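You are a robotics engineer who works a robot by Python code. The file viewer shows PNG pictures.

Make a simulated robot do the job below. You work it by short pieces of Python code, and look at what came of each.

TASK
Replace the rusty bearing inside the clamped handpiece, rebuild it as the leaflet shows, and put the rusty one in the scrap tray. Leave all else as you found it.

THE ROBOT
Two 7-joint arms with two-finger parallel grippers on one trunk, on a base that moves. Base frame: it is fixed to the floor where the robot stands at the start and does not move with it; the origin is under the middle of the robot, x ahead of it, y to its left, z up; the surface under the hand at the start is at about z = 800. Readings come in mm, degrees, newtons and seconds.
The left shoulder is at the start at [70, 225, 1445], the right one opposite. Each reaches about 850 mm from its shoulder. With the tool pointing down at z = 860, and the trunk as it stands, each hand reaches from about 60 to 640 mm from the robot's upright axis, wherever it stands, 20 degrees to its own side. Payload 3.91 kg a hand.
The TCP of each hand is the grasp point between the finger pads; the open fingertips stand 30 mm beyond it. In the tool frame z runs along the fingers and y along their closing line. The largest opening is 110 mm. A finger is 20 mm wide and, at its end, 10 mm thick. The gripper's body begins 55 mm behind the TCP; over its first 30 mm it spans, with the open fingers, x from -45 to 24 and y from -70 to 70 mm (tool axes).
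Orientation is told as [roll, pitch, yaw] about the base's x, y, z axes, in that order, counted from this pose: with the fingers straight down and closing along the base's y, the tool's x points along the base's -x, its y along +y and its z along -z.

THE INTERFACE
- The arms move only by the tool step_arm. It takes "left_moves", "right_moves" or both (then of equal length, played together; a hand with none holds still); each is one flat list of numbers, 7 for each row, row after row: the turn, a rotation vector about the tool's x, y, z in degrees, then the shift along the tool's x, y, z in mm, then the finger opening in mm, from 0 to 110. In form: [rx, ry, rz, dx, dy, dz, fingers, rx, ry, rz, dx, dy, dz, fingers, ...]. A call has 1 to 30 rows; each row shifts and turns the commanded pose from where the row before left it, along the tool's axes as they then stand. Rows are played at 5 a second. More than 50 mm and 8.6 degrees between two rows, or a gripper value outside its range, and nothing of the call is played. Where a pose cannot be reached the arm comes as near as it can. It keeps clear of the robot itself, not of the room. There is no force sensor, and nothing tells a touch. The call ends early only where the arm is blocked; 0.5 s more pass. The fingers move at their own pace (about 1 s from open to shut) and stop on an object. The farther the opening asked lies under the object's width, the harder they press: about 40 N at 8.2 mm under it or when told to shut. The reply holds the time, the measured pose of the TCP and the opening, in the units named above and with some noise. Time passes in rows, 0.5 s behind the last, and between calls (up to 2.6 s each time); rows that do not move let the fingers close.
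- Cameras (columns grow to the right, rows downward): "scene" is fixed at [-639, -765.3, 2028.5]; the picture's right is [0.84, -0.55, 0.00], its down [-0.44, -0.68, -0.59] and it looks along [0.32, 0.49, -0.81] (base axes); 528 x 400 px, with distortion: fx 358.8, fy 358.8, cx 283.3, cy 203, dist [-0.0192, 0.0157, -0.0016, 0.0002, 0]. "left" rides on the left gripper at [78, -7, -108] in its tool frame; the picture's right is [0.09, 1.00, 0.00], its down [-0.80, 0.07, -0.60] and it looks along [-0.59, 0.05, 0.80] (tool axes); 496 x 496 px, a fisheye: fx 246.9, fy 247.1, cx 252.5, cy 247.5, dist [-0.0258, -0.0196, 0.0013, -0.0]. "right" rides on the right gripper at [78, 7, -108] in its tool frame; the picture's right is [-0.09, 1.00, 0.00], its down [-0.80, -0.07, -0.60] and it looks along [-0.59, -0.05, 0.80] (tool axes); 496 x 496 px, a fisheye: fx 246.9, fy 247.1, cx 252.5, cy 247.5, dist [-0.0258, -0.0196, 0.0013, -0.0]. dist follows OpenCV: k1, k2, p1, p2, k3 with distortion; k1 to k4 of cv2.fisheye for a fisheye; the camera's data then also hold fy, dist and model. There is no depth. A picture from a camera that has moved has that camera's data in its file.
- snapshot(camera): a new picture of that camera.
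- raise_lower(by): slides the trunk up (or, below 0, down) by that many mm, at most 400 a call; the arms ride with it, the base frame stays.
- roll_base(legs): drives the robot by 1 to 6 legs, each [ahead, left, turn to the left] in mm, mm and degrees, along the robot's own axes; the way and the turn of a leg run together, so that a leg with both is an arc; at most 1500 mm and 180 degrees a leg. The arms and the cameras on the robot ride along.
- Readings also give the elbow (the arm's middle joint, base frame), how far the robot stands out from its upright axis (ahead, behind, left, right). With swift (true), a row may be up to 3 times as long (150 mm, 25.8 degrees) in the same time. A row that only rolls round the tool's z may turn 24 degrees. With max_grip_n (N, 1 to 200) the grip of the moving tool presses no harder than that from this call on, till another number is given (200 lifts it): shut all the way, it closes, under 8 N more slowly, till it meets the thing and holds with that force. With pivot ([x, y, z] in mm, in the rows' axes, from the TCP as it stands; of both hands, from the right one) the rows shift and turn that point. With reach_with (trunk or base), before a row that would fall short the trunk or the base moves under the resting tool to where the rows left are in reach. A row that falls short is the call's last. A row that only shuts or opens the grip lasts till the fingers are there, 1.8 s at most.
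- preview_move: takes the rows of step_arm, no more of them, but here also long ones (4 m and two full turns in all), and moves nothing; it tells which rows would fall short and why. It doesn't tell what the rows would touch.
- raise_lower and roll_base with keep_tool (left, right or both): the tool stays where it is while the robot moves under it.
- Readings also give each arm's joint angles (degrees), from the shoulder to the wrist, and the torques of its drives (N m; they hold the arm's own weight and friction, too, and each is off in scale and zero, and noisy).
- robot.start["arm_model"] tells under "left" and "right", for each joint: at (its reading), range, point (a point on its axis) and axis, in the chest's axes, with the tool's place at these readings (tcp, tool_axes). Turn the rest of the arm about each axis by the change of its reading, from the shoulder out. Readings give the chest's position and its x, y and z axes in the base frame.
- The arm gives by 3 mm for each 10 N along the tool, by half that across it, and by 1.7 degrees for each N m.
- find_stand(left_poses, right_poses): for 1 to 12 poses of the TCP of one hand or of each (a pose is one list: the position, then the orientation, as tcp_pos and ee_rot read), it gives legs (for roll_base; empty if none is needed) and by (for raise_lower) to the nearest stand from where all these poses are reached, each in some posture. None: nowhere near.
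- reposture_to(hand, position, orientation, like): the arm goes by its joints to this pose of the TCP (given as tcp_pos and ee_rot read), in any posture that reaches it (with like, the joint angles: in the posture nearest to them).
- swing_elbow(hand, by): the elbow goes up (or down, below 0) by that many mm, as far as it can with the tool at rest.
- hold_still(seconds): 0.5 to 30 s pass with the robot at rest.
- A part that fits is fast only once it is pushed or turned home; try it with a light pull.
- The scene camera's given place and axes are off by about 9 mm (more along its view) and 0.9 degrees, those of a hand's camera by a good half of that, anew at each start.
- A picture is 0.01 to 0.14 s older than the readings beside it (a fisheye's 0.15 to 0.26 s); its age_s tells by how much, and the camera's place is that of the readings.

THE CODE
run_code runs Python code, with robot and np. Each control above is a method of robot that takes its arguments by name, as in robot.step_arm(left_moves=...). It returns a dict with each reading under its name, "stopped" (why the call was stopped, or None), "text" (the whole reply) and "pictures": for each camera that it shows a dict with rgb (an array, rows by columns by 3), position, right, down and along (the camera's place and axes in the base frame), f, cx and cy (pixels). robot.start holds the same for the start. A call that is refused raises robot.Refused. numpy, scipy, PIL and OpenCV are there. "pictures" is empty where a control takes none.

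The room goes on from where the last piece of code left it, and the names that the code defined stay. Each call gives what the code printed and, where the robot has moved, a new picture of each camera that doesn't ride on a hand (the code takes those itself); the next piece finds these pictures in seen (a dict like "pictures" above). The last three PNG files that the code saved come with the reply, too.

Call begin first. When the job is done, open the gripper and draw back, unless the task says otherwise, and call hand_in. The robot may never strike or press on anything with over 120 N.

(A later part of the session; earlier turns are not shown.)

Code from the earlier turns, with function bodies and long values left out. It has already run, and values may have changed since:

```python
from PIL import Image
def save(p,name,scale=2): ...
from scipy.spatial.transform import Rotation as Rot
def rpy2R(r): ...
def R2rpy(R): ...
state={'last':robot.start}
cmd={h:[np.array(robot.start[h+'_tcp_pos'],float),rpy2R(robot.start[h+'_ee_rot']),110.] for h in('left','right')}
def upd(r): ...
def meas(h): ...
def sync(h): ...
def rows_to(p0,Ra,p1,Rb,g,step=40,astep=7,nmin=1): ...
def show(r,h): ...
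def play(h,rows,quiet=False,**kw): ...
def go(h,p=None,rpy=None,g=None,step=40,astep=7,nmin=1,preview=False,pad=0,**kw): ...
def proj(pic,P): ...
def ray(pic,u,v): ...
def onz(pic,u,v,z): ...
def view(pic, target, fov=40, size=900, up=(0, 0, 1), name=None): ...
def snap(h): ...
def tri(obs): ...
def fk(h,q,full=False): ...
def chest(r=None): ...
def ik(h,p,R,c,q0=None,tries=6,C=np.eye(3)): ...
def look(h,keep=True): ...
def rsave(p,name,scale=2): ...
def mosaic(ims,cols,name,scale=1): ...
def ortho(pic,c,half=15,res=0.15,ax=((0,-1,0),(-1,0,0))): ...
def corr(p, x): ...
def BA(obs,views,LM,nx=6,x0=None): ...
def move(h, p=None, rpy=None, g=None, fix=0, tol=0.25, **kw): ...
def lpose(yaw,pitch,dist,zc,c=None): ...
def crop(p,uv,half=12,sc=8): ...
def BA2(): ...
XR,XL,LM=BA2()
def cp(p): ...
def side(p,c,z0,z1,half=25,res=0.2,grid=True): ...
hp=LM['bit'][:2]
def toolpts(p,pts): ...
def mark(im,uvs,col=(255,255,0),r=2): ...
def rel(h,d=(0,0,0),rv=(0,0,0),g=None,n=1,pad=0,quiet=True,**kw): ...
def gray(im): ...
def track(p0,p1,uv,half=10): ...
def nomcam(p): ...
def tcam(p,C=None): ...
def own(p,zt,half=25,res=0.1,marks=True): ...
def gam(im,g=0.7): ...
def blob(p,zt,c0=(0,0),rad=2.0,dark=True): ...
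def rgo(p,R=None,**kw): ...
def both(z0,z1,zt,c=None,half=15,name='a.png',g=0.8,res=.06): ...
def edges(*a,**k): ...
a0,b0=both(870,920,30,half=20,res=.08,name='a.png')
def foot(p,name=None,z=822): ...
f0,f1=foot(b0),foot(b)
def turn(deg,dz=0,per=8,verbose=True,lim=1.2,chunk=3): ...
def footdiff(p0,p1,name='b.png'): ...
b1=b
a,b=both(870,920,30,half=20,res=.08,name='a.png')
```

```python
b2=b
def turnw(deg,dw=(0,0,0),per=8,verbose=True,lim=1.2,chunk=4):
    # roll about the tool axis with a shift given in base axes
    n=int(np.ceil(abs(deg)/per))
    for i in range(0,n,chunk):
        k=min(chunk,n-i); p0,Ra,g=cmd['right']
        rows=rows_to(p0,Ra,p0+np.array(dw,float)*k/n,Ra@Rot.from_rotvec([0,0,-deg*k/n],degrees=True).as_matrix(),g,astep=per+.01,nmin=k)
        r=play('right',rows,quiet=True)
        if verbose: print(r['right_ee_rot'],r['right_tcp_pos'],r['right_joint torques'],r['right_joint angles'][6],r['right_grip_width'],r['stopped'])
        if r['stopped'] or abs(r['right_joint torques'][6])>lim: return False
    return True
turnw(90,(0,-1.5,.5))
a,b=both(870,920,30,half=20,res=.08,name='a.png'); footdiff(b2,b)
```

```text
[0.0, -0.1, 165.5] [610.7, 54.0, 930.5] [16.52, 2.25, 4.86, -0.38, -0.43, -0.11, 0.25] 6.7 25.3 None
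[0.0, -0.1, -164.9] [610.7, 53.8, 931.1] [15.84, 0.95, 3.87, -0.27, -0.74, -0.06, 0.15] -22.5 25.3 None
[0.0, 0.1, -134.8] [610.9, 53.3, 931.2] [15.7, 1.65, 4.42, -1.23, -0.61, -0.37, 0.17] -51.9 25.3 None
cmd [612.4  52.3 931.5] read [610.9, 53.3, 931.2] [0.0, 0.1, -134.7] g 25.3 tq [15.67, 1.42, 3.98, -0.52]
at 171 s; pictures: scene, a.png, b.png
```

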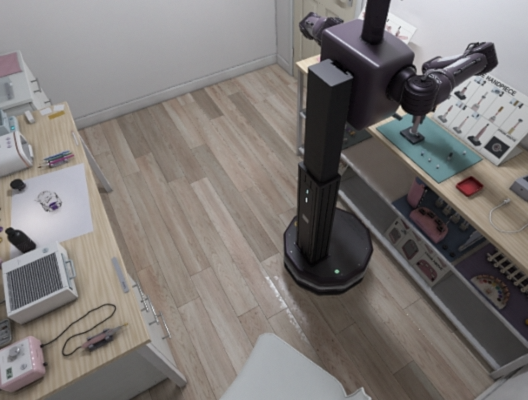

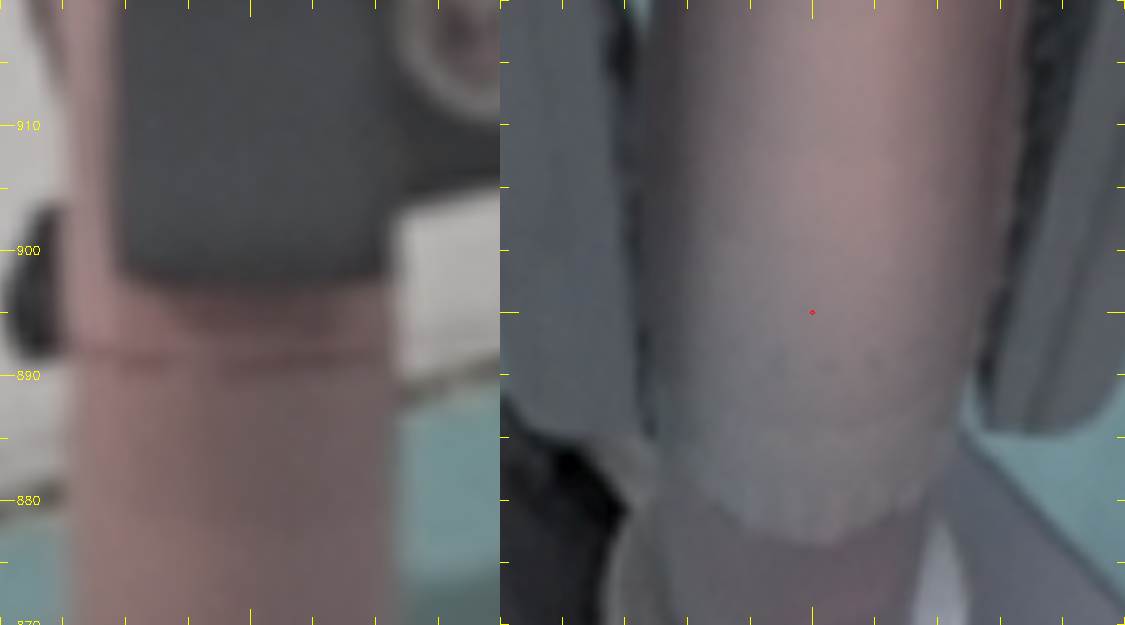

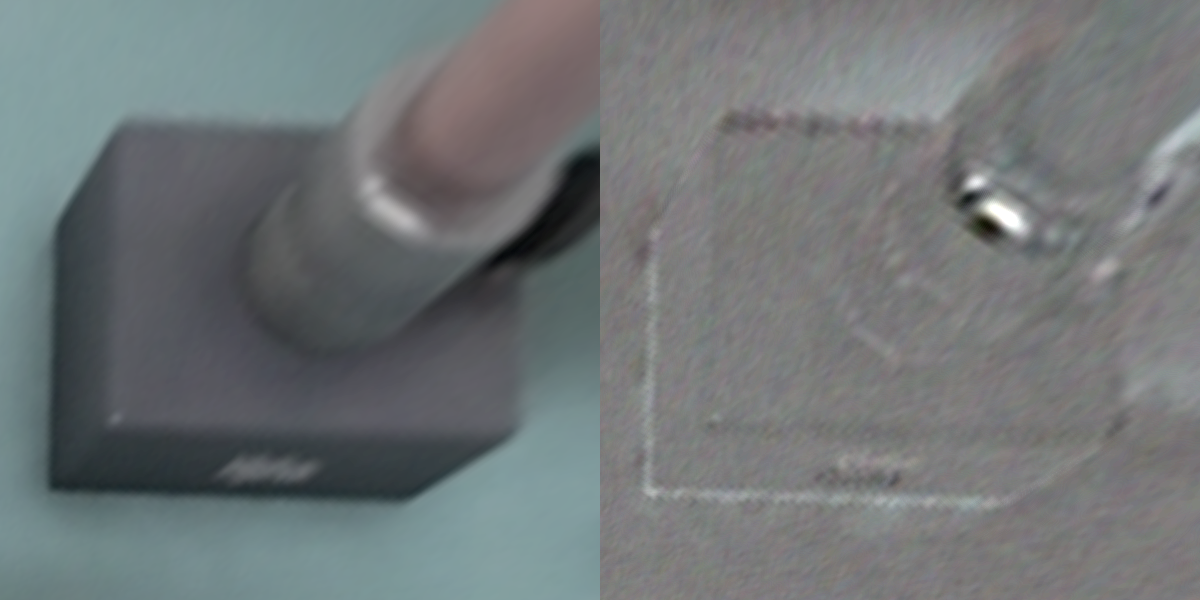

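```python
b3=b
turnw(45,(0.5,0,.3))
a4,b4=both(870,920,30,half=20,res=.08,name='a.png')
rel('right',(0,0,-2),n=2)
a,b=both(870,920,30,half=20,res=.08,name='b.png')
```

```text
[0.1, 0.0, -104.8] [610.3, 51.3, 930.2] [15.74, 2.27, 4.17, -0.1, -0.54, 0.01, 0.25] -82.5 25.3 None
[0.0, 0.0, -89.8] [610.6, 51.2, 930.3] [15.93, 1.56, 4.24, -0.25, -0.77, 0.14, 0.12] -97.3 25.3 None
cmd [612.9  52.3 931.8] read [610.6, 51.2, 930.3] [0.0, 0.0, -89.8] g 25.3 tq [14.9, 2.06, 4.12, -0.71]
cmd [612.9  52.3 933.8] read [610.6, 51.2, 930.3] [0.0, 0.0, -89.8] g 25.3 tq [16.71, 2.11, 4.74, -0.69]
at 175 s; pictures: scene, a.png, b.png
```

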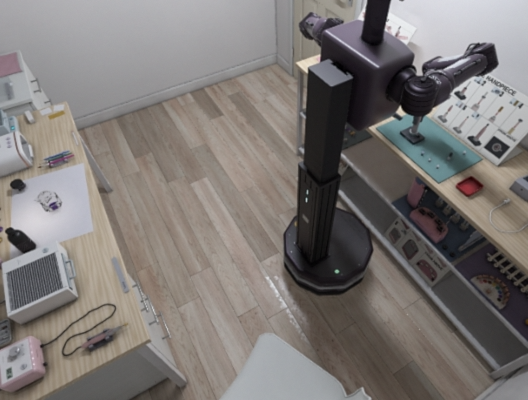

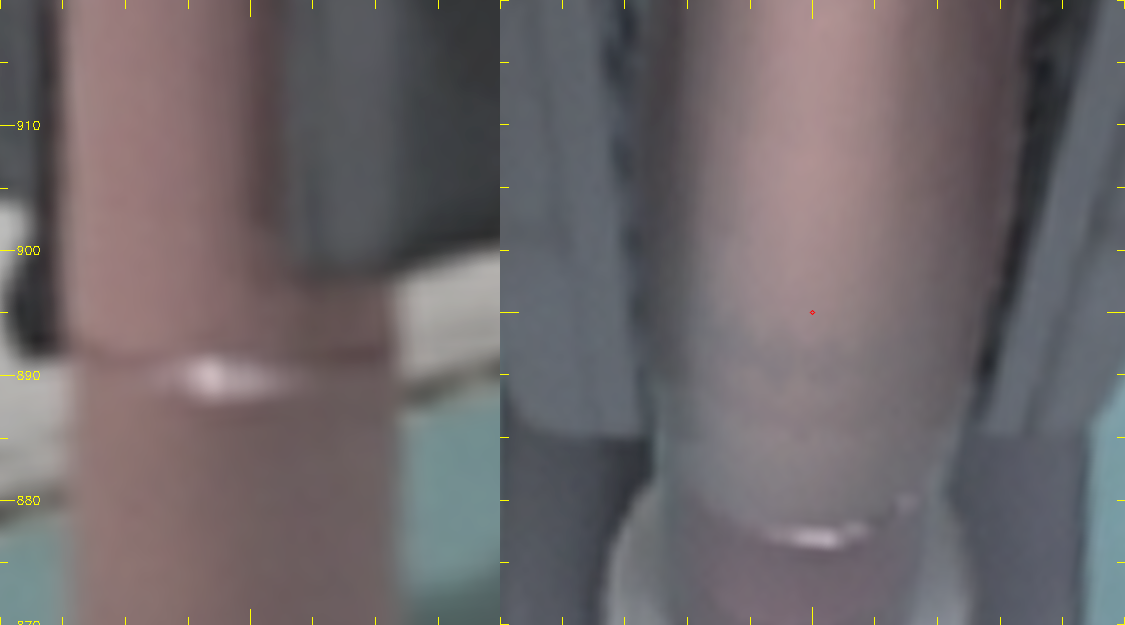

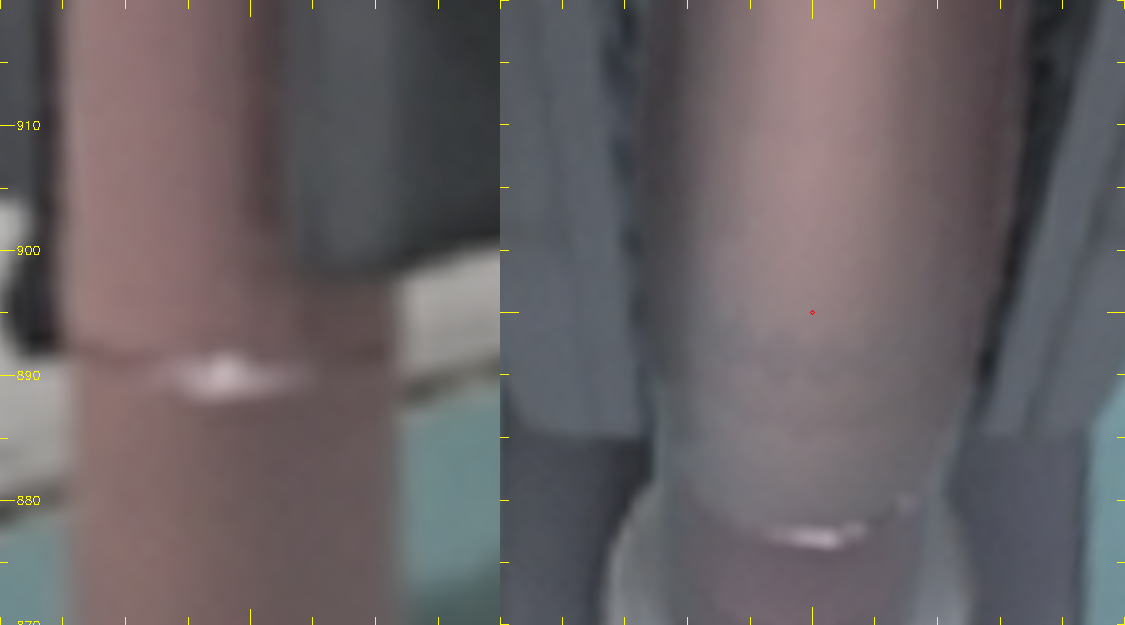

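```python
total=225
rel('right',(0,0,2),n=2); rel('right',g=44,pad=3)
turnw(-225,(0,2,0),per=15,verbose=False,chunk=15)
a,b=both(875,945,-30,half=25,res=.1,name='a.png')
print(R2rpy(cmd['right'][1]), edges(b,hp,905,915,n=4),edges(b,hp,878,886,n=2))
Image.fromarray(own(a,-29,15,.05)).save('b.png')
```

```text
cmd [612.9  54.3 931.8] read [611.7, 53.1, 932.7] [-0.1, -0.1, 0.6] g 44.6 tq [14.04, 2.71, 2.37, -1.74]
[ 0.  0. 45.] [(-17.85, -8), (-10.55, 15), (-6.5, 14), (12.3, -53)] [(-14.7, -13), (12.1, 32)]
at 180 s; pictures: scene, a.png, b.png
```

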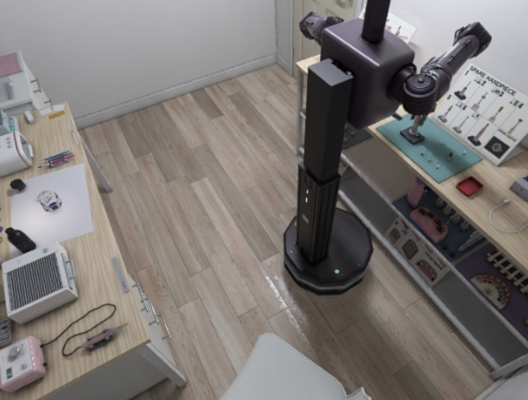

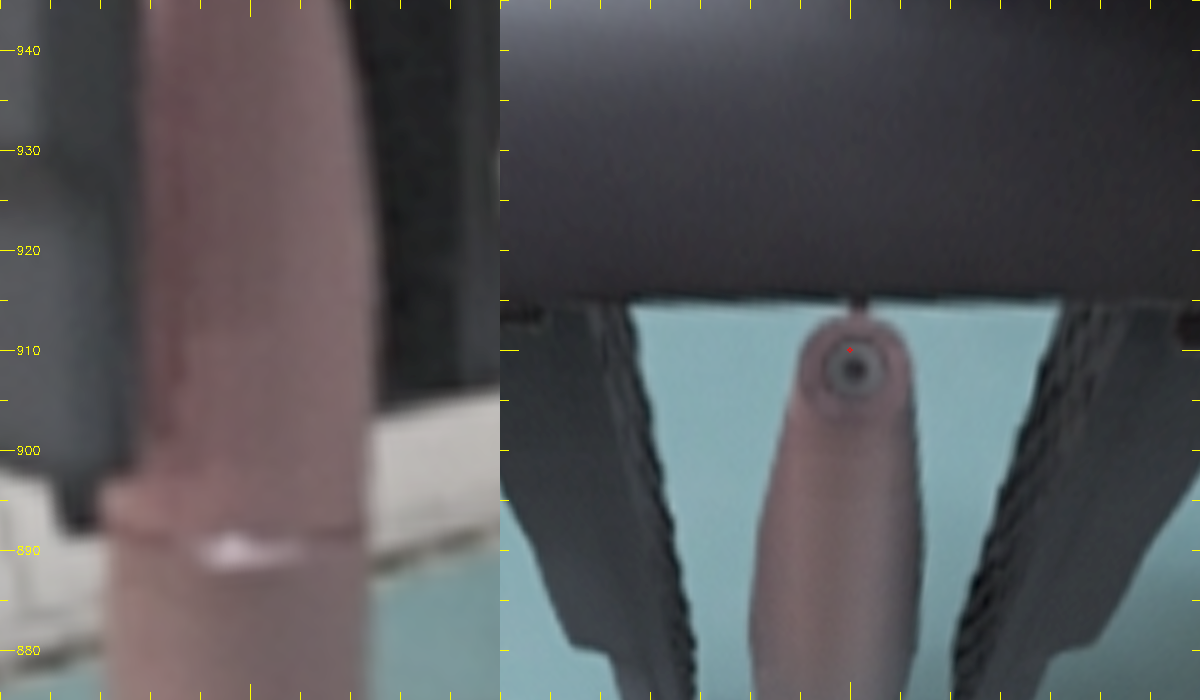

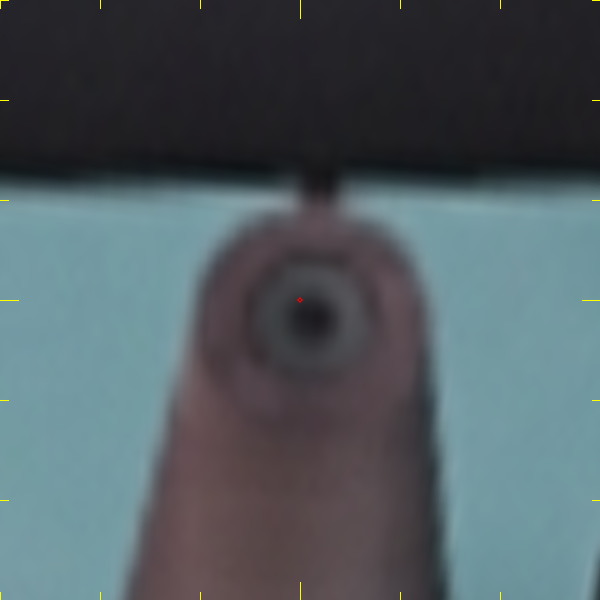

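```python
print(state['last']['text']); print(cmd['left'][0])
footdiff(b4,b); rsave(b,'a.png')
```

```text
time_s: 179.9
left_tcp_pos: [539.1, 132.4, 965.0]
left_ee_rot: [-0.8, -58.2, -44.4]
left_grip_width: 110.1
left_joint angles: [45.8, 65.8, -103.6, 122.5, 16.4, -18.2, 52.1]
left_joint torques: [6.42, 1.94, 5.08, 7.69, 0.93, 0.41, -0.15]
left_elbow: [306.7, 531.8, 1250.4]
right_tcp_pos: [611.7, 53.1, 932.7]
right_ee_rot: [-0.1, -0.1, 0.6]
right_grip_width: 44.6
right_joint angles: [105.2, -10.7, -145.6, 83.3, -32.6, 20.2, -173.2]
right_joint torques: [14.04, 2.71, 2.37, -1.74, -0.25, 0.0, 0.24]
right_elbow: [498.2, -118.2, 1415.8]
trunk travel left (down, up): [-844.0, 96.0]
robot x, y, heading: [140.8, 38.8, 0.0]
stands out: [515.0, 265.0, 563.0, 287.0]
chest position: [145.9, 42.1, 1351.0]
chest axes: [[1.0, 0.0, -0.0037], [0.0, 1.0, -0.0015], [0.0037, 0.0015, 1.0]]
[538.58101211 132.07239529 963.91647096]
at 180 s; pictures: b.png, a.png
```

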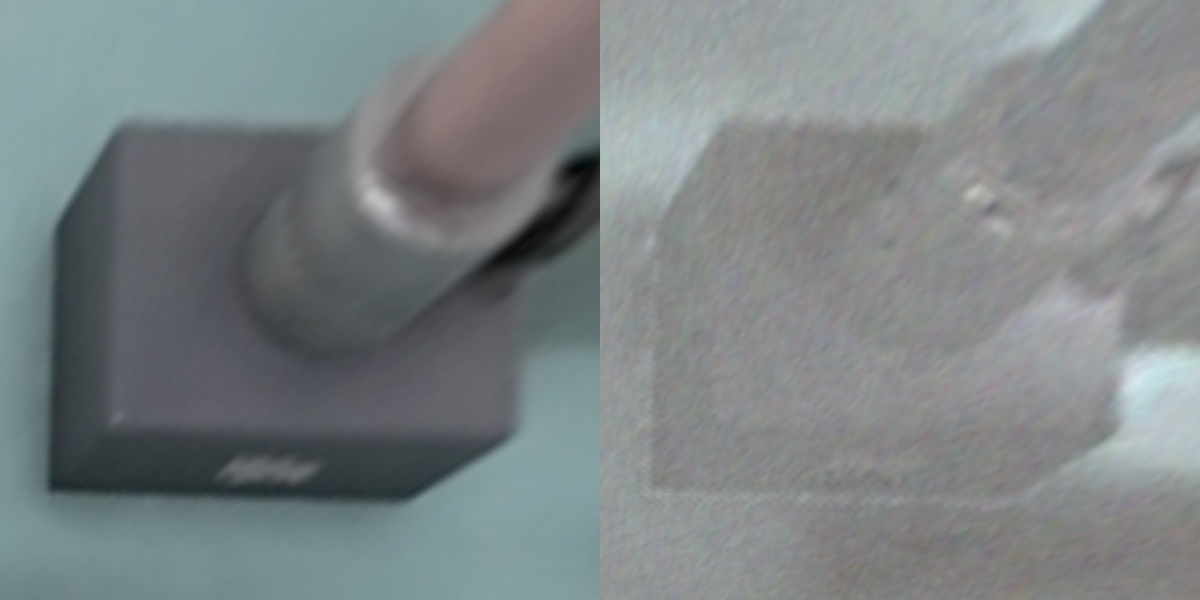

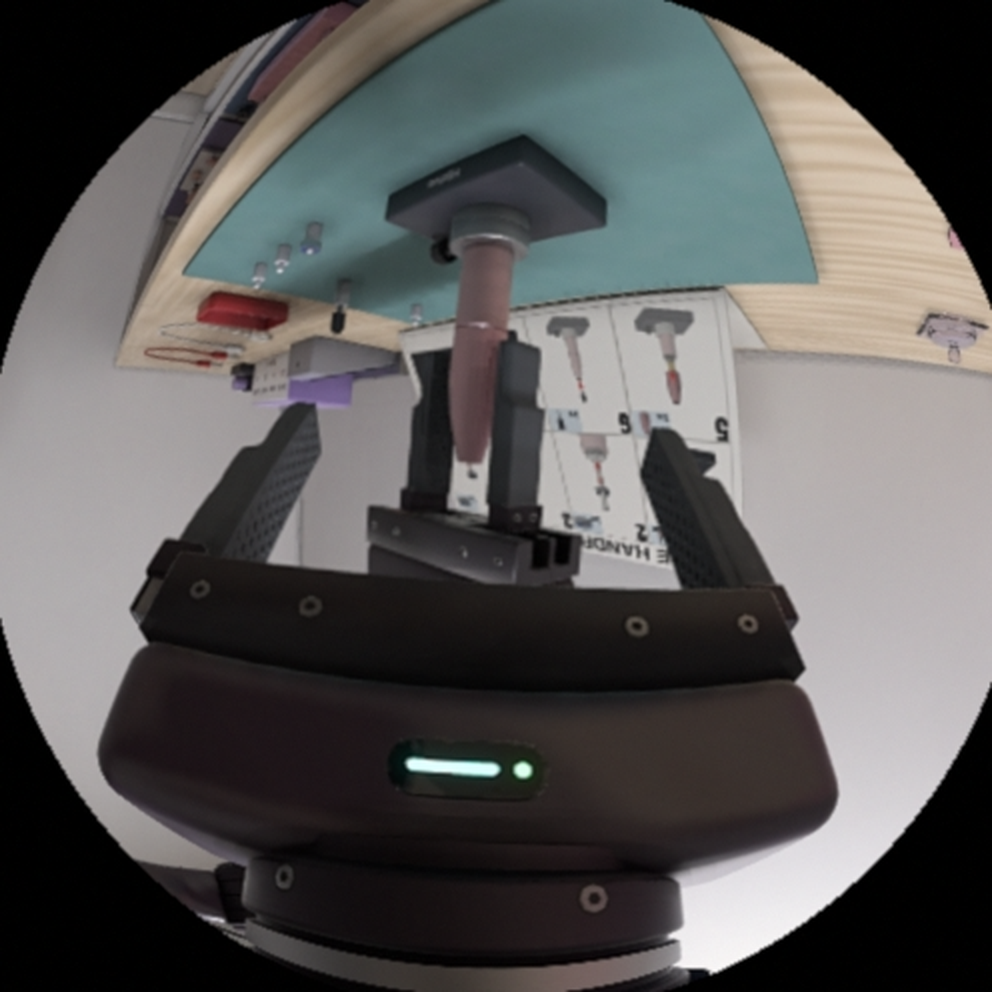

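```python
def play(h,rows,quiet=False,**kw):
    r=None
    for i in range(0,len(rows),30):
        ch=rows[i:i+30]
        r=upd(robot.step_arm(**{h+'_moves':[float(x) for row in ch for x in row]},**kw))
        for row in ch:
            cmd[h][0]=cmd[h][0]+cmd[h][1]@np.array(row[3:6]); cmd[h][1]=cmd[h][1]@Rot.from_rotvec(row[:3],degrees=True).as_matrix(); cmd[h][2]=row[6]
        pm,Rm_=meas(h); ea=np.degrees(Rot.from_matrix(Rm_.T@cmd[h][1]).magnitude()); ep=np.linalg.norm(pm-cmd[h][0])
        if r['stopped'] or ea>3 or ep>15:
            print('STOPPED/SHORT',ea,ep,r['text']); raise RuntimeError('move fell short')
    if not quiet: show(r,h)
    return r
def turnw(deg,dw=(0,0,0),per=8,verbose=True,lim=1.2,chunk=4):
    n=int(np.ceil(abs(deg)/per))
    for i in range(0,n,chunk):
        k=min(chunk,n-i); Ra=cmd['right'][1].copy(); g=cmd['right'][2]; rows=[]
        for j in range(k):
            rows.append([0,0,-deg/n]+list(Ra.T@np.array(dw,float)/n)+[g]); Ra=Ra@Rot.from_rotvec([0,0,-deg/n],degrees=True).as_matrix()
        r=play('right',rows,quiet=True)
        if verbose: print(r['right_ee_rot'],r['right_tcp_pos'],r['right_joint torques'],r['right_joint angles'][6],r['right_grip_width'])
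        if abs(r['right_joint torques'][6])>lim: return False
    return True
cmd['right'][1]=rpy2R([0,0,0.3]); cmd['right'][0][1]-=0.7
turnw(-32); print(state['last']['right_joint angles'])
```

```text
[0.3, 0.0, -31.5] [610.8, 53.0, 933.3] [14.91, 2.29, 3.94, -0.49, -0.07, -0.07, 0.2] -148.4 44.6
[100.9, -5.3, -137.4, 82.0, -42.6, 16.4, -148.4]
at 181 s; pictures: scene
```

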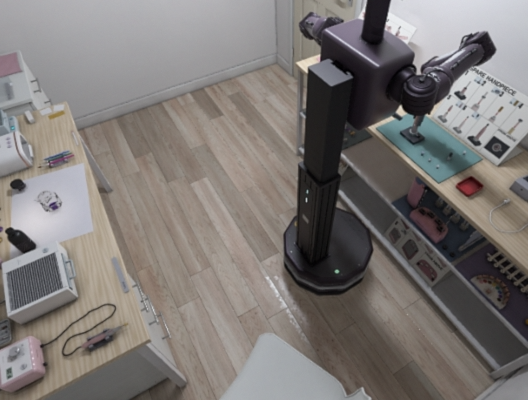

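```python
turnw(-283.3,(0,.7,0),per=12,chunk=8); print(state['last']['right_joint angles'])
a,b=both(875,945,-28.5,half=25,res=.1,name='a.png')
print(R2rpy(cmd['right'][1]), edges(b,hp,905,915,n=4),edges(b,hp,878,886,n=2),blob(a,-28.5,(0,0)))
```

```text
[0.1, 0.0, -126.2] [610.3, 52.5, 932.7] [15.2, -0.03, 5.48, 1.47, -0.12, 0.05, 0.2] -70.0 44.6
[-0.2, 0.2, 139.8] [609.2, 53.1, 932.3] [14.39, -0.86, 6.21, 2.83, -0.12, -0.08, 0.31] 18.0 44.6
[-0.2, 0.2, 45.3] [611.0, 54.1, 932.0] [14.41, -0.4, 6.23, 2.58, -0.32, -0.09, 0.21] 111.2 44.6
[76.4, 7.2, -99.9, 73.9, -75.2, -10.1, 111.2]
cmd [612.9  54.3 931.8] read [611.2, 53.9, 931.9] [-0.2, 0.1, 45.6] g 44.6 tq [14.64, -1.43, 5.81, 2.56]
[ 0.  0. 45.] [(-15.85, -31), (-14.8, -28), (-13.7, -33), (-12.6, -41)] [(-13.8, -11), (12.0, 22)] [ 1.5  -1.27]
at 188 s; pictures: scene, a.png
```

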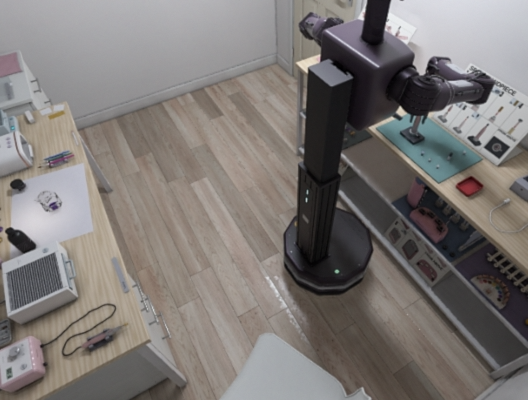

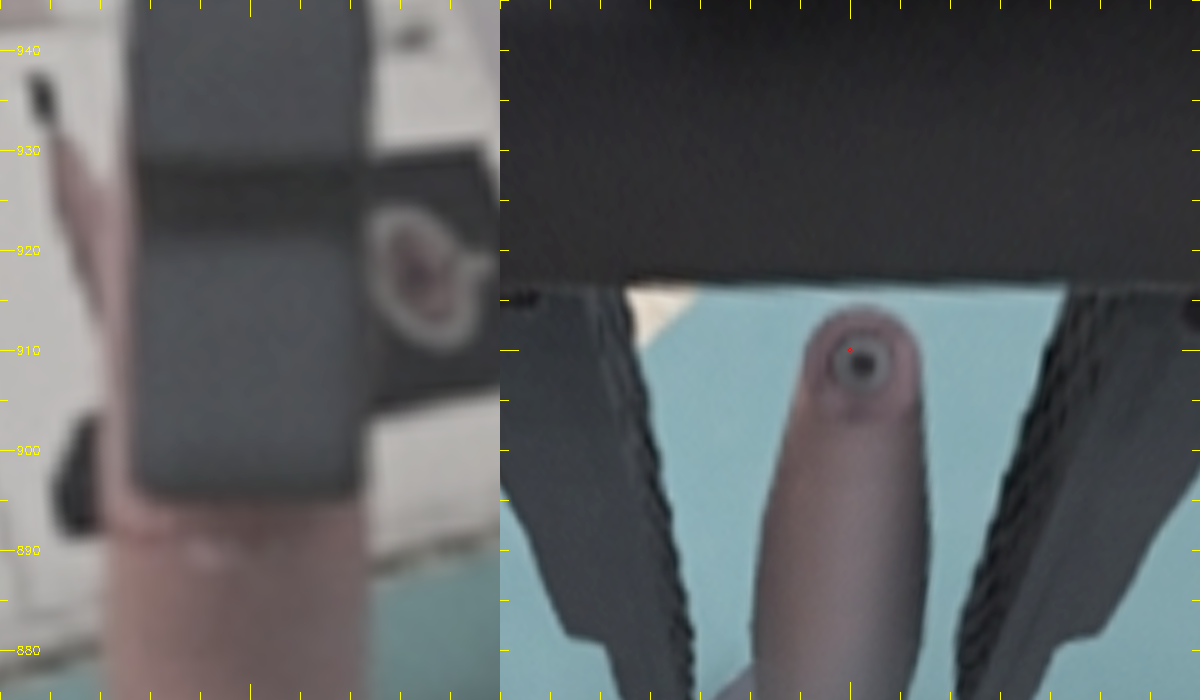

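```python
rel('right',(0,-1.2,0)); r=rel('right',g=0,pad=2)
a5,b5=both(870,920,30,half=20,res=.08,name='a.png')
turnw(180,(0,-1,1.0),chunk=6); total+=180
a6,b6=both(870,920,30,half=20,res=.08,name='a.png')
rel('right',(0,0,-2.2),n=2)
a,b=both(870,920,30,half=20,res=.08,name='c.png'); footdiff(b5,b)
```

```text
cmd [613.7  53.4 931.8] read [611.2, 50.2, 932.0] [-0.1, -0.1, 45.7] g 25.6 tq [15.78, -1.31, 6.96, 2.28]
[-0.1, 0.1, 92.6] [611.6, 50.1, 932.1] [14.97, -2.36, 6.58, 2.54, 0.63, 0.39, 0.12] 67.4 25.6
[-0.1, 0.0, 139.5] [612.2, 52.2, 932.5] [14.41, -0.48, 5.82, 2.06, -0.11, 0.67, 0.19] 25.0 25.6
[-0.1, -0.1, -173.7] [612.3, 52.6, 932.7] [14.18, -0.47, 5.65, 1.37, -0.47, 0.67, 0.3] -16.2 25.6
[-0.2, 0.1, -134.2] [612.8, 52.8, 933.0] [14.23, -0.11, 4.95, 1.27, -0.4, 0.65, 0.15] -53.9 25.6
cmd [613.7  52.4 932.8] read [612.8, 52.8, 933.0] [-0.2, 0.1, -134.2] g 25.6 tq [13.91, 0.09, 5.0, 1.22]
cmd [613.7  52.4 935. ] read [612.6, 52.8, 933.0] [-0.1, 0.1, -134.2] g 25.6 tq [15.8, -0.31, 5.69, 0.94]
at 198 s; pictures: scene, a.png, c.png, b.png
```

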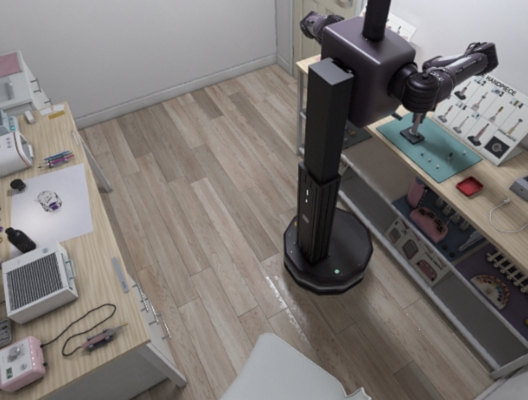

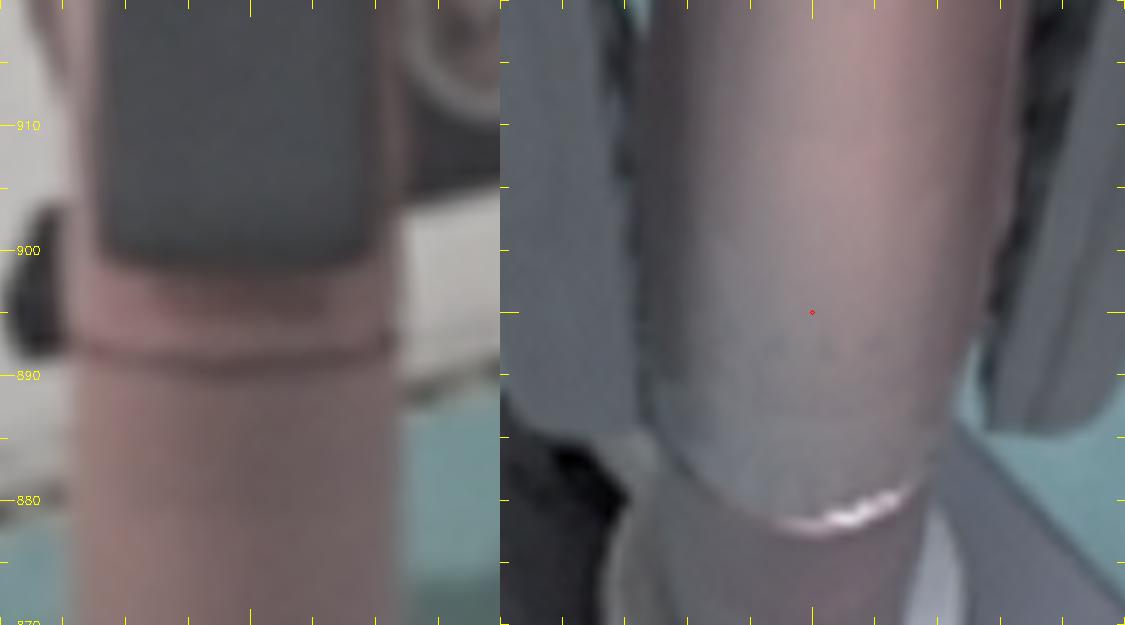

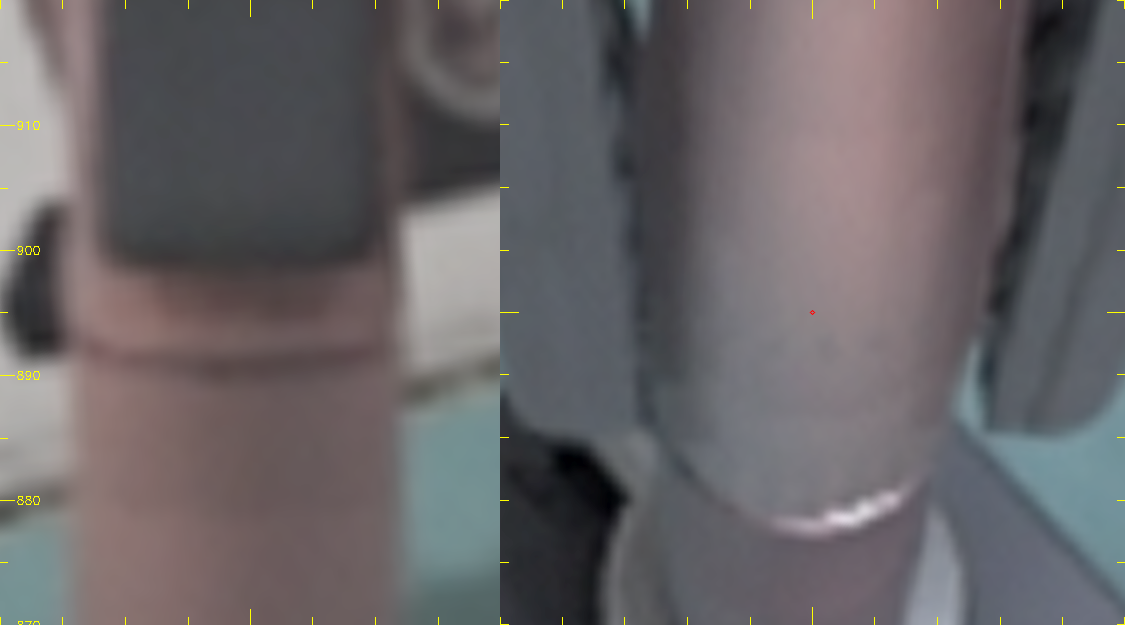

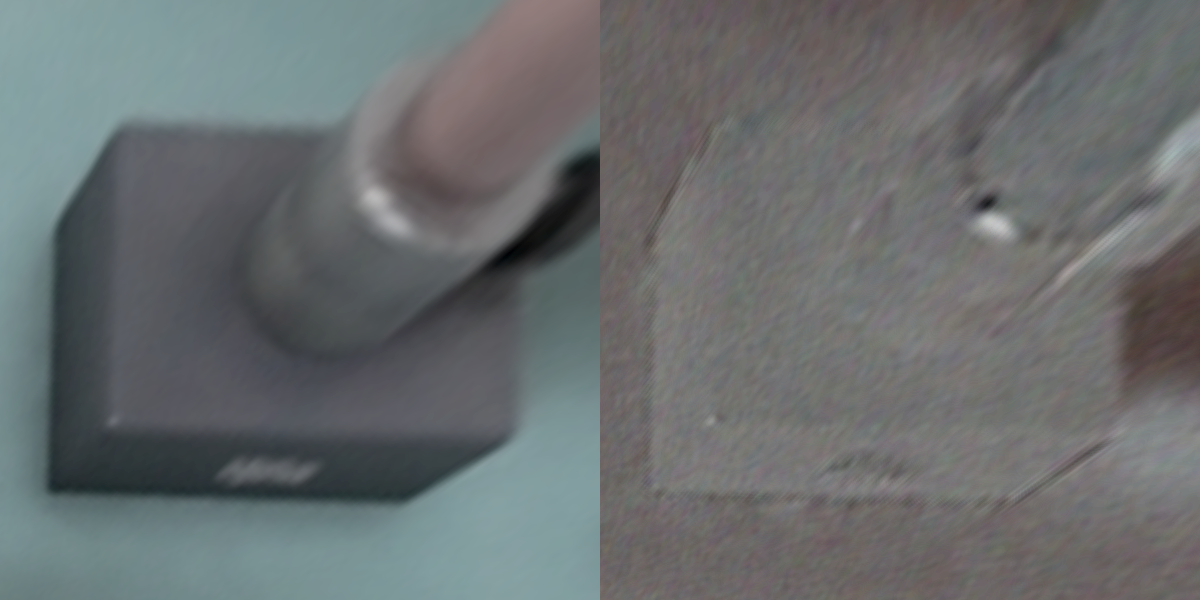

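```python
from scipy.ndimage import gaussian_filter1d
from scipy.signal import find_peaks
def vedges(p,c,z0,z1,s0,s1,n=3,res=.05):
    half=max(abs(s0),abs(s1))+1
    im,_=side(p,c,z0,z1,half,res,False); pr_=im[:,int((s0+half)/res):int((s1+half)/res)].astype(float).mean(1)
    d=gaussian_filter1d(pr_,4,axis=0,order=1)/res; m=np.linalg.norm(d,axis=1)
    k,_=find_peaks(m,distance=14); k=sorted(sorted(k,key=lambda i:-m[i])[:n])
    return [(round(float(z1-i*res),2),int(np.sign(d[i].sum())*m[i])) for i in k]
for nm,x in dict(b0=b0,b3=b3,b5=b5,b6=b6,b=b).items(): print(nm,vedges(x,hp,886,904,-7,5))
def regrip(dz=0):
    rel('right',g=44,pad=3)
    turnw(-180,(0,1,0),per=15,chunk=12,verbose=False)
    a=look('right',False); b=snap('left'); b['hand']='left'
    zt=cmd['right'][0][2]+1.5-960.3
    e=blob(a,zt,(0,0)); print('top',e,edges(b,hp,903,910,n=4),edges(b,hp,878,886,n=2))
    rel('right',(0,float(np.clip(e[1],-2,2)),dz)); rel('right',g=0,pad=2)
rel('right',(0,0,2.2),n=2)
regrip()
a5,b5=both(870,920,30,half=20,res=.08,name='a.png')
turnw(180,(0,-1,0.6),chunk=12); total+=180
a6,b6=both(870,920,30,half=20,res=.08,name='a.png')
rel('right',(0,0,-2.2),n=2)
a,b=both(870,920,30,half=20,res=.08,name='c.png')
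for nm,x in dict(b5=b5,b6=b6,b=b).items(): print(nm,vedges(x,hp,886,904,-7,5))
```

```text
b0 [(897.85, -5), (895.45, 15), (891.95, 17)]
b3 [(896.7, 14), (893.45, 14), (889.95, 8)]
b5 [(897.3, 15), (893.55, 19), (891.45, -9)]
b6 [(894.3, 18), (891.8, -24), (889.6, 18)]
b [(894.35, 19), (891.85, -24), (889.55, 18)]
top [ 0.13 -0.48] [(-16.45, -13), (-14.35, -41), (-13.35, -61), (9.05, -9)] [(-14.7, -10), (12.15, 20)]
cmd [614.1  53.1 932.8] read [611.5, 52.5, 933.0] [-0.2, 0.1, 45.6] g 25.5 tq [14.52, -1.43, 6.02, 2.28]
[0.1, 0.0, 139.5] [611.9, 52.2, 933.9] [15.74, -0.65, 5.49, 0.2, 0.14, -0.18, 0.17] 24.4 25.5
[0.0, -0.1, -134.2] [612.0, 51.9, 934.2] [14.47, 0.78, 4.99, -0.1, 0.14, -0.14, 0.16] -53.8 25.5
cmd [614.1  52.1 933.4] read [612.0, 51.9, 934.2] [0.0, -0.1, -134.2] g 25.5 tq [14.11, 0.43, 4.45, -1.06]
cmd [614.1  52.1 935.6] read [612.1, 51.9, 934.3] [0.0, -0.1, -134.3] g 25.5 tq [17.02, 1.38, 5.99, -1.36]
b5 [(894.65, 18), (891.75, -26), (889.5, 20)]
b6 [(895.5, 16), (892.35, -25), (890.0, 22)]
b [(895.5, 17), (892.3, -25), (889.9, 21)]
at 213 s; pictures: scene, a.png, c.png
```

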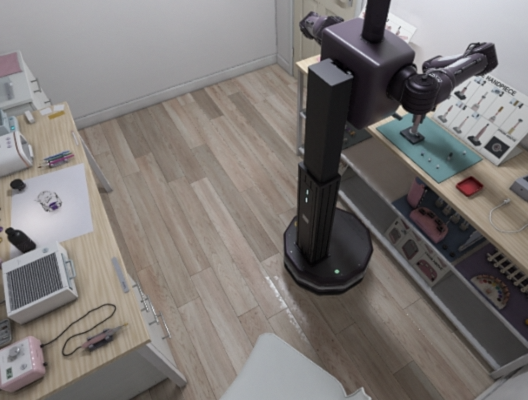

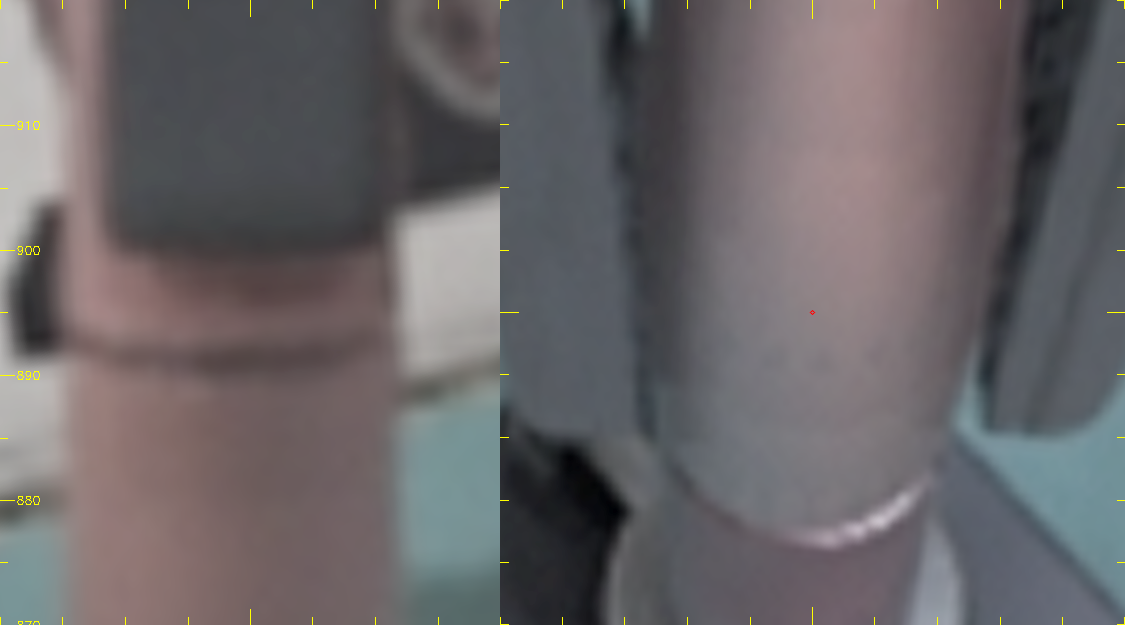

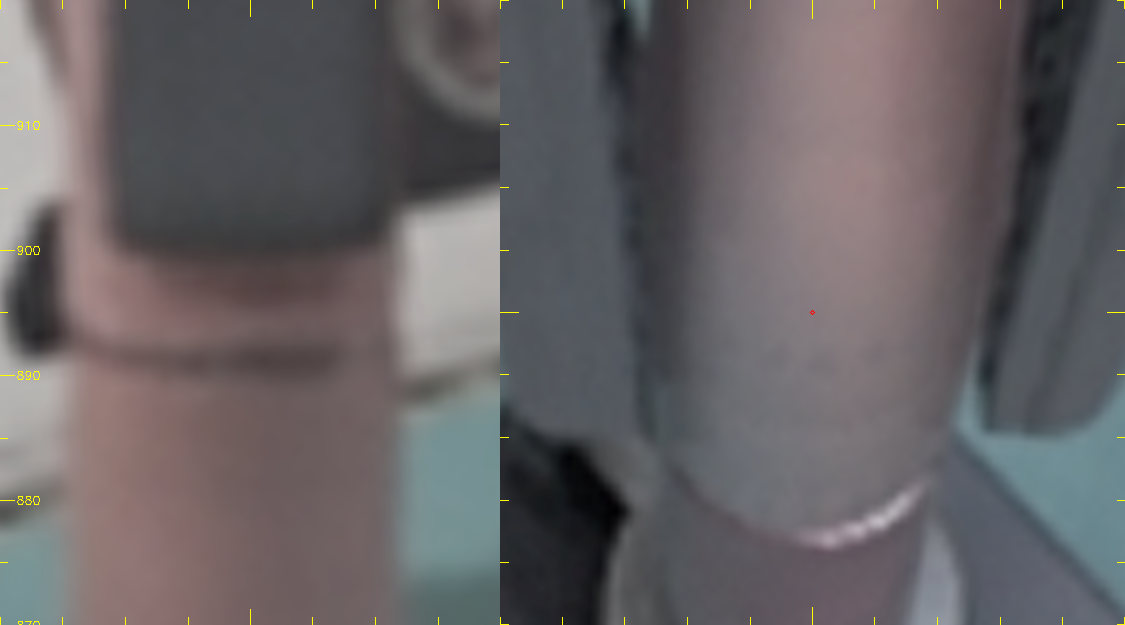

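```python
def stroke():
    global total,a5,b5,a6,b6,a,b
    regrip()
    a5,b5=both(870,920,30,half=20,res=.08,name='a.png')
    ok=turnw(180,(0,-1,0.75),chunk=12); total+=180
    a6,b6=both(870,920,30,half=20,res=.08,name='a.png')
    rel('right',(0,0,-2.5),n=2)
    a,b=both(870,920,30,half=20,res=.08,name='c.png')
    for nm,x in dict(b5=b5,b6=b6,b=b).items(): print(nm,vedges(x,hp,886,906,-7,5))
    sh=track(b6,b,proj(cp(b6),[[hp[0]-16,hp[1]+16,930]])[0],14); print('total',total,'finger shift',sh)
    return sh[1]
rel('right',(0,0,2.2),n=2)
sh=stroke()
if abs(sh)<1:
    rel('right',(0,0,2.5),n=2); sh=stroke()
footdiff(b4,b)
```

```text
top [ 0.33 -1.57] [(-16.4, -15), (-14.35, -63), (10.6, 10), (12.3, -18)] [(-14.75, -10), (12.0, 18)]
cmd [615.2  52.  933.4] read [613.1, 53.8, 932.0] [-0.1, -0.2, 45.8] g 25.9 tq [15.89, -1.39, 5.74, 2.25]
[0.1, -0.2, 139.9] [611.0, 52.4, 931.4] [16.89, 0.17, 5.66, -0.67, 0.12, -0.56, 0.17] 23.7 25.9
[0.0, -0.2, -134.1] [611.0, 51.8, 932.0] [16.2, 1.19, 5.68, -1.74, 0.75, -0.74, 0.22] -54.4 25.9
cmd [615.2  51.  934.2] read [611.1, 51.9, 932.0] [0.0, -0.2, -134.1] g 25.9 tq [16.13, 0.96, 5.78, -1.97]
cmd [615.2  51.  936.7] read [611.1, 51.9, 932.1] [0.0, -0.2, -134.1] g 25.9 tq [18.24, 0.92, 6.53, -1.59]
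b5 [(897.9, 15), (892.05, -16), (889.85, 18)]
b6 [(898.5, 15), (892.75, -15), (890.3, 18)]
b [(898.25, 17), (892.85, -18), (890.15, 21)]
total 765 finger shift [-0.375  0.   ]
top [ 0.08 -0.1 ] [(-14.35, -66), (7.85, -10), (9.7, 19), (12.0, -21)] [(-15.55, -9), (11.4, 20)]
cmd [615.3  51.9 934.2] read [612.5, 54.0, 931.9] [0.0, -0.1, 45.8] g 25.8 tq [15.23, 1.03, 5.59, 2.22]
[0.1, -0.1, 139.6] [611.9, 53.7, 932.9] [16.69, 2.2, 4.53, -0.51, -0.31, -1.18, 0.14] 24.1 25.8
[-0.1, -0.3, -134.3] [611.4, 51.6, 933.2] [16.06, 0.43, 5.87, -2.16, 0.91, -0.84, 0.2] -54.3 25.8
cmd [615.3  50.9 934.9] read [611.4, 51.6, 933.2] [-0.1, -0.3, -134.3] g 25.8 tq [16.42, 0.4, 5.7, -1.68]
cmd [615.3  50.9 937.4] read [611.4, 51.6, 933.2] [-0.1, -0.3, -134.3] g 25.8 tq [17.05, 1.19, 6.72, -1.23]
b5 [(898.1, 15), (892.9, -16), (890.15, 23)]
b6 [(898.35, 15), (892.45, -12), (890.15, 22)]
b [(898.65, 13), (895.2, 8), (890.2, 18)]
total 945 finger shift [-0.125  0.   ]
at 243 s; pictures: scene, a.png, c.png, b.png
```

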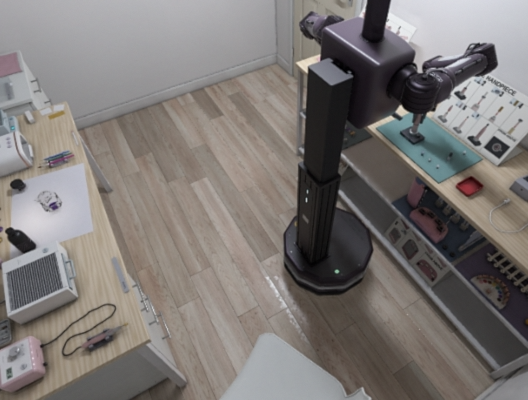

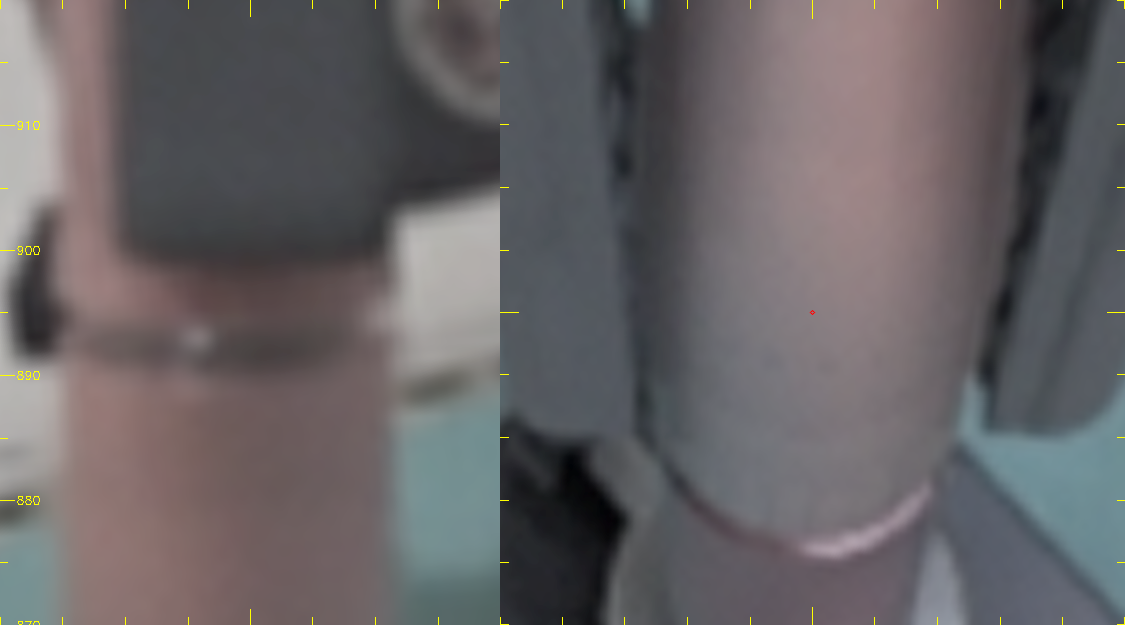

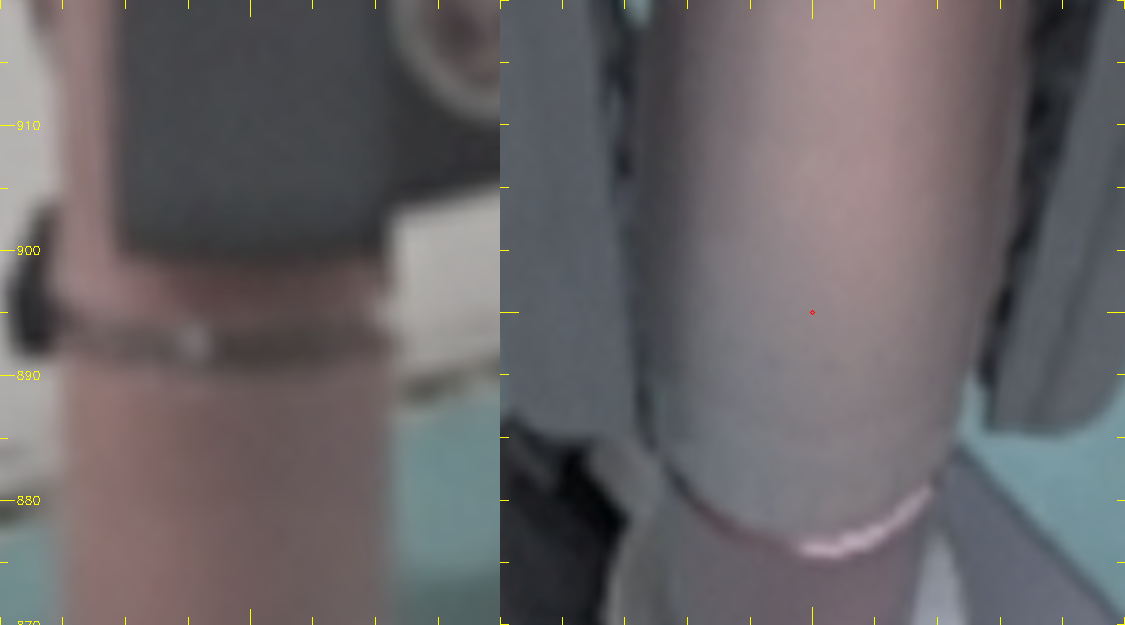

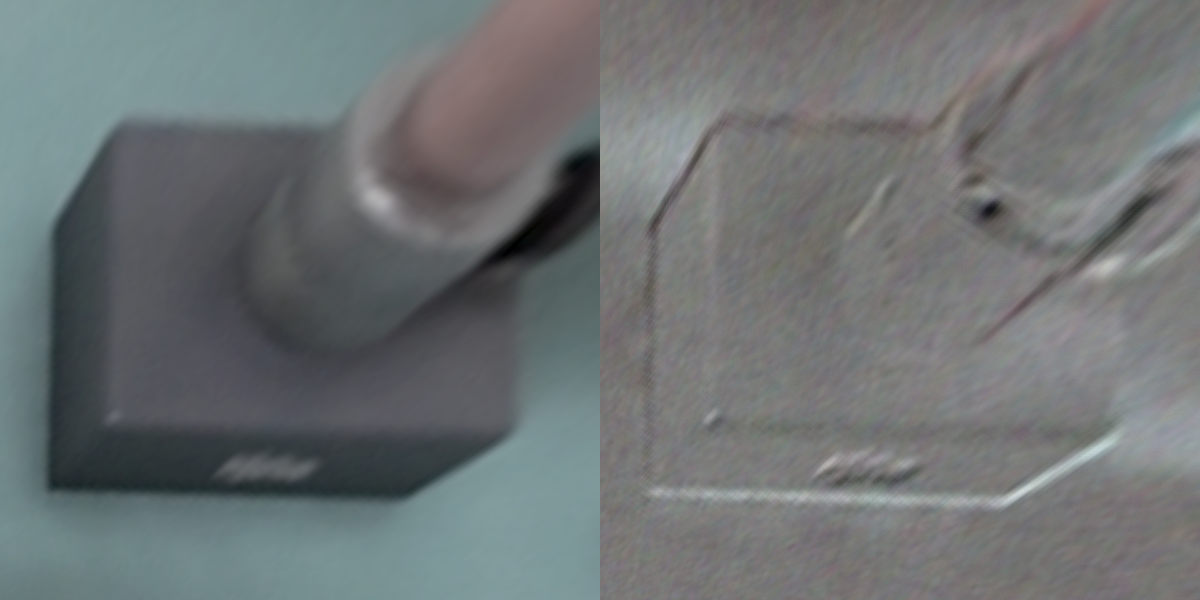

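```python
def regrip(dx=0,dz=0,sgn=-1):
    rel('right',g=44,pad=3)
    turnw(sgn*180,(0,-sgn*1,0),per=15,chunk=12,verbose=False)
    rel('right',(dx,0,dz))
    a=look('right',False); b=snap('left'); b['hand']='left'
    zt=cmd['right'][0][2]+0-960.3
    e=blob(a,zt,(0,0)); print('top',e,edges(b,hp,903,910,n=4),edges(b,hp,878,886,n=2))
    rel('right',(0,float(np.clip(e[1],-2,2)),0)); rel('right',g=0,pad=2)
def stroke(dx=0,dz=0):
    global total,a5,b5,a6,b6,a,b
    regrip(dx,dz)
    a5,b5=both(870,920,30,half=20,res=.08,name='b.png')
    ok=turnw(180,(0,-1,0.75),chunk=12); total+=180
    a6,b6=both(870,920,30,half=20,res=.08,name='a.png')
    rel('right',(0,0,-2.5),n=2)
    a,b=both(870,920,30,half=20,res=.08,name='c.png')
    sh=track(b6,b,proj(cp(b6),[[hp[0]-16,hp[1]+16,930]])[0],14); print('total',total,'finger shift',sh)
    return sh[1]
rel('right',(0,0,2.5),n=2); sh=stroke(1.0,-2)
```

```text
top [-0.21 -1.  ] [(-14.4, -63), (8.05, -10), (9.75, 10), (11.9, -13)] [(-14.75, -21), (11.25, 23)]
cmd [615.3  50.5 936.9] read [612.9, 53.5, 933.6] [0.0, 0.1, 46.0] g 25.5 tq [16.06, -1.14, 6.49, 1.96]
[0.2, -0.1, 139.7] [612.1, 52.8, 934.9] [16.38, 0.22, 5.18, -0.17, 0.21, -0.7, 0.13] 24.1 25.5
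[0.4, -0.4, -133.9] [613.1, 51.9, 934.7] [14.77, -0.84, 5.86, -0.71, 0.94, -0.07, 0.2] -53.9 25.5
cmd [615.3  49.5 937.6] read [613.1, 52.0, 934.7] [0.5, -0.4, -133.7] g 25.5 tq [14.62, -0.28, 6.43, -0.32]
cmd [615.3  49.5 940.1] read [613.0, 52.0, 935.1] [0.5, -0.4, -133.7] g 25.5 tq [15.79, -0.21, 6.66, -0.97]
total 1125 finger shift [-0.25  0.  ]
at 259 s; pictures: scene, b.png, a.png, c.png
```

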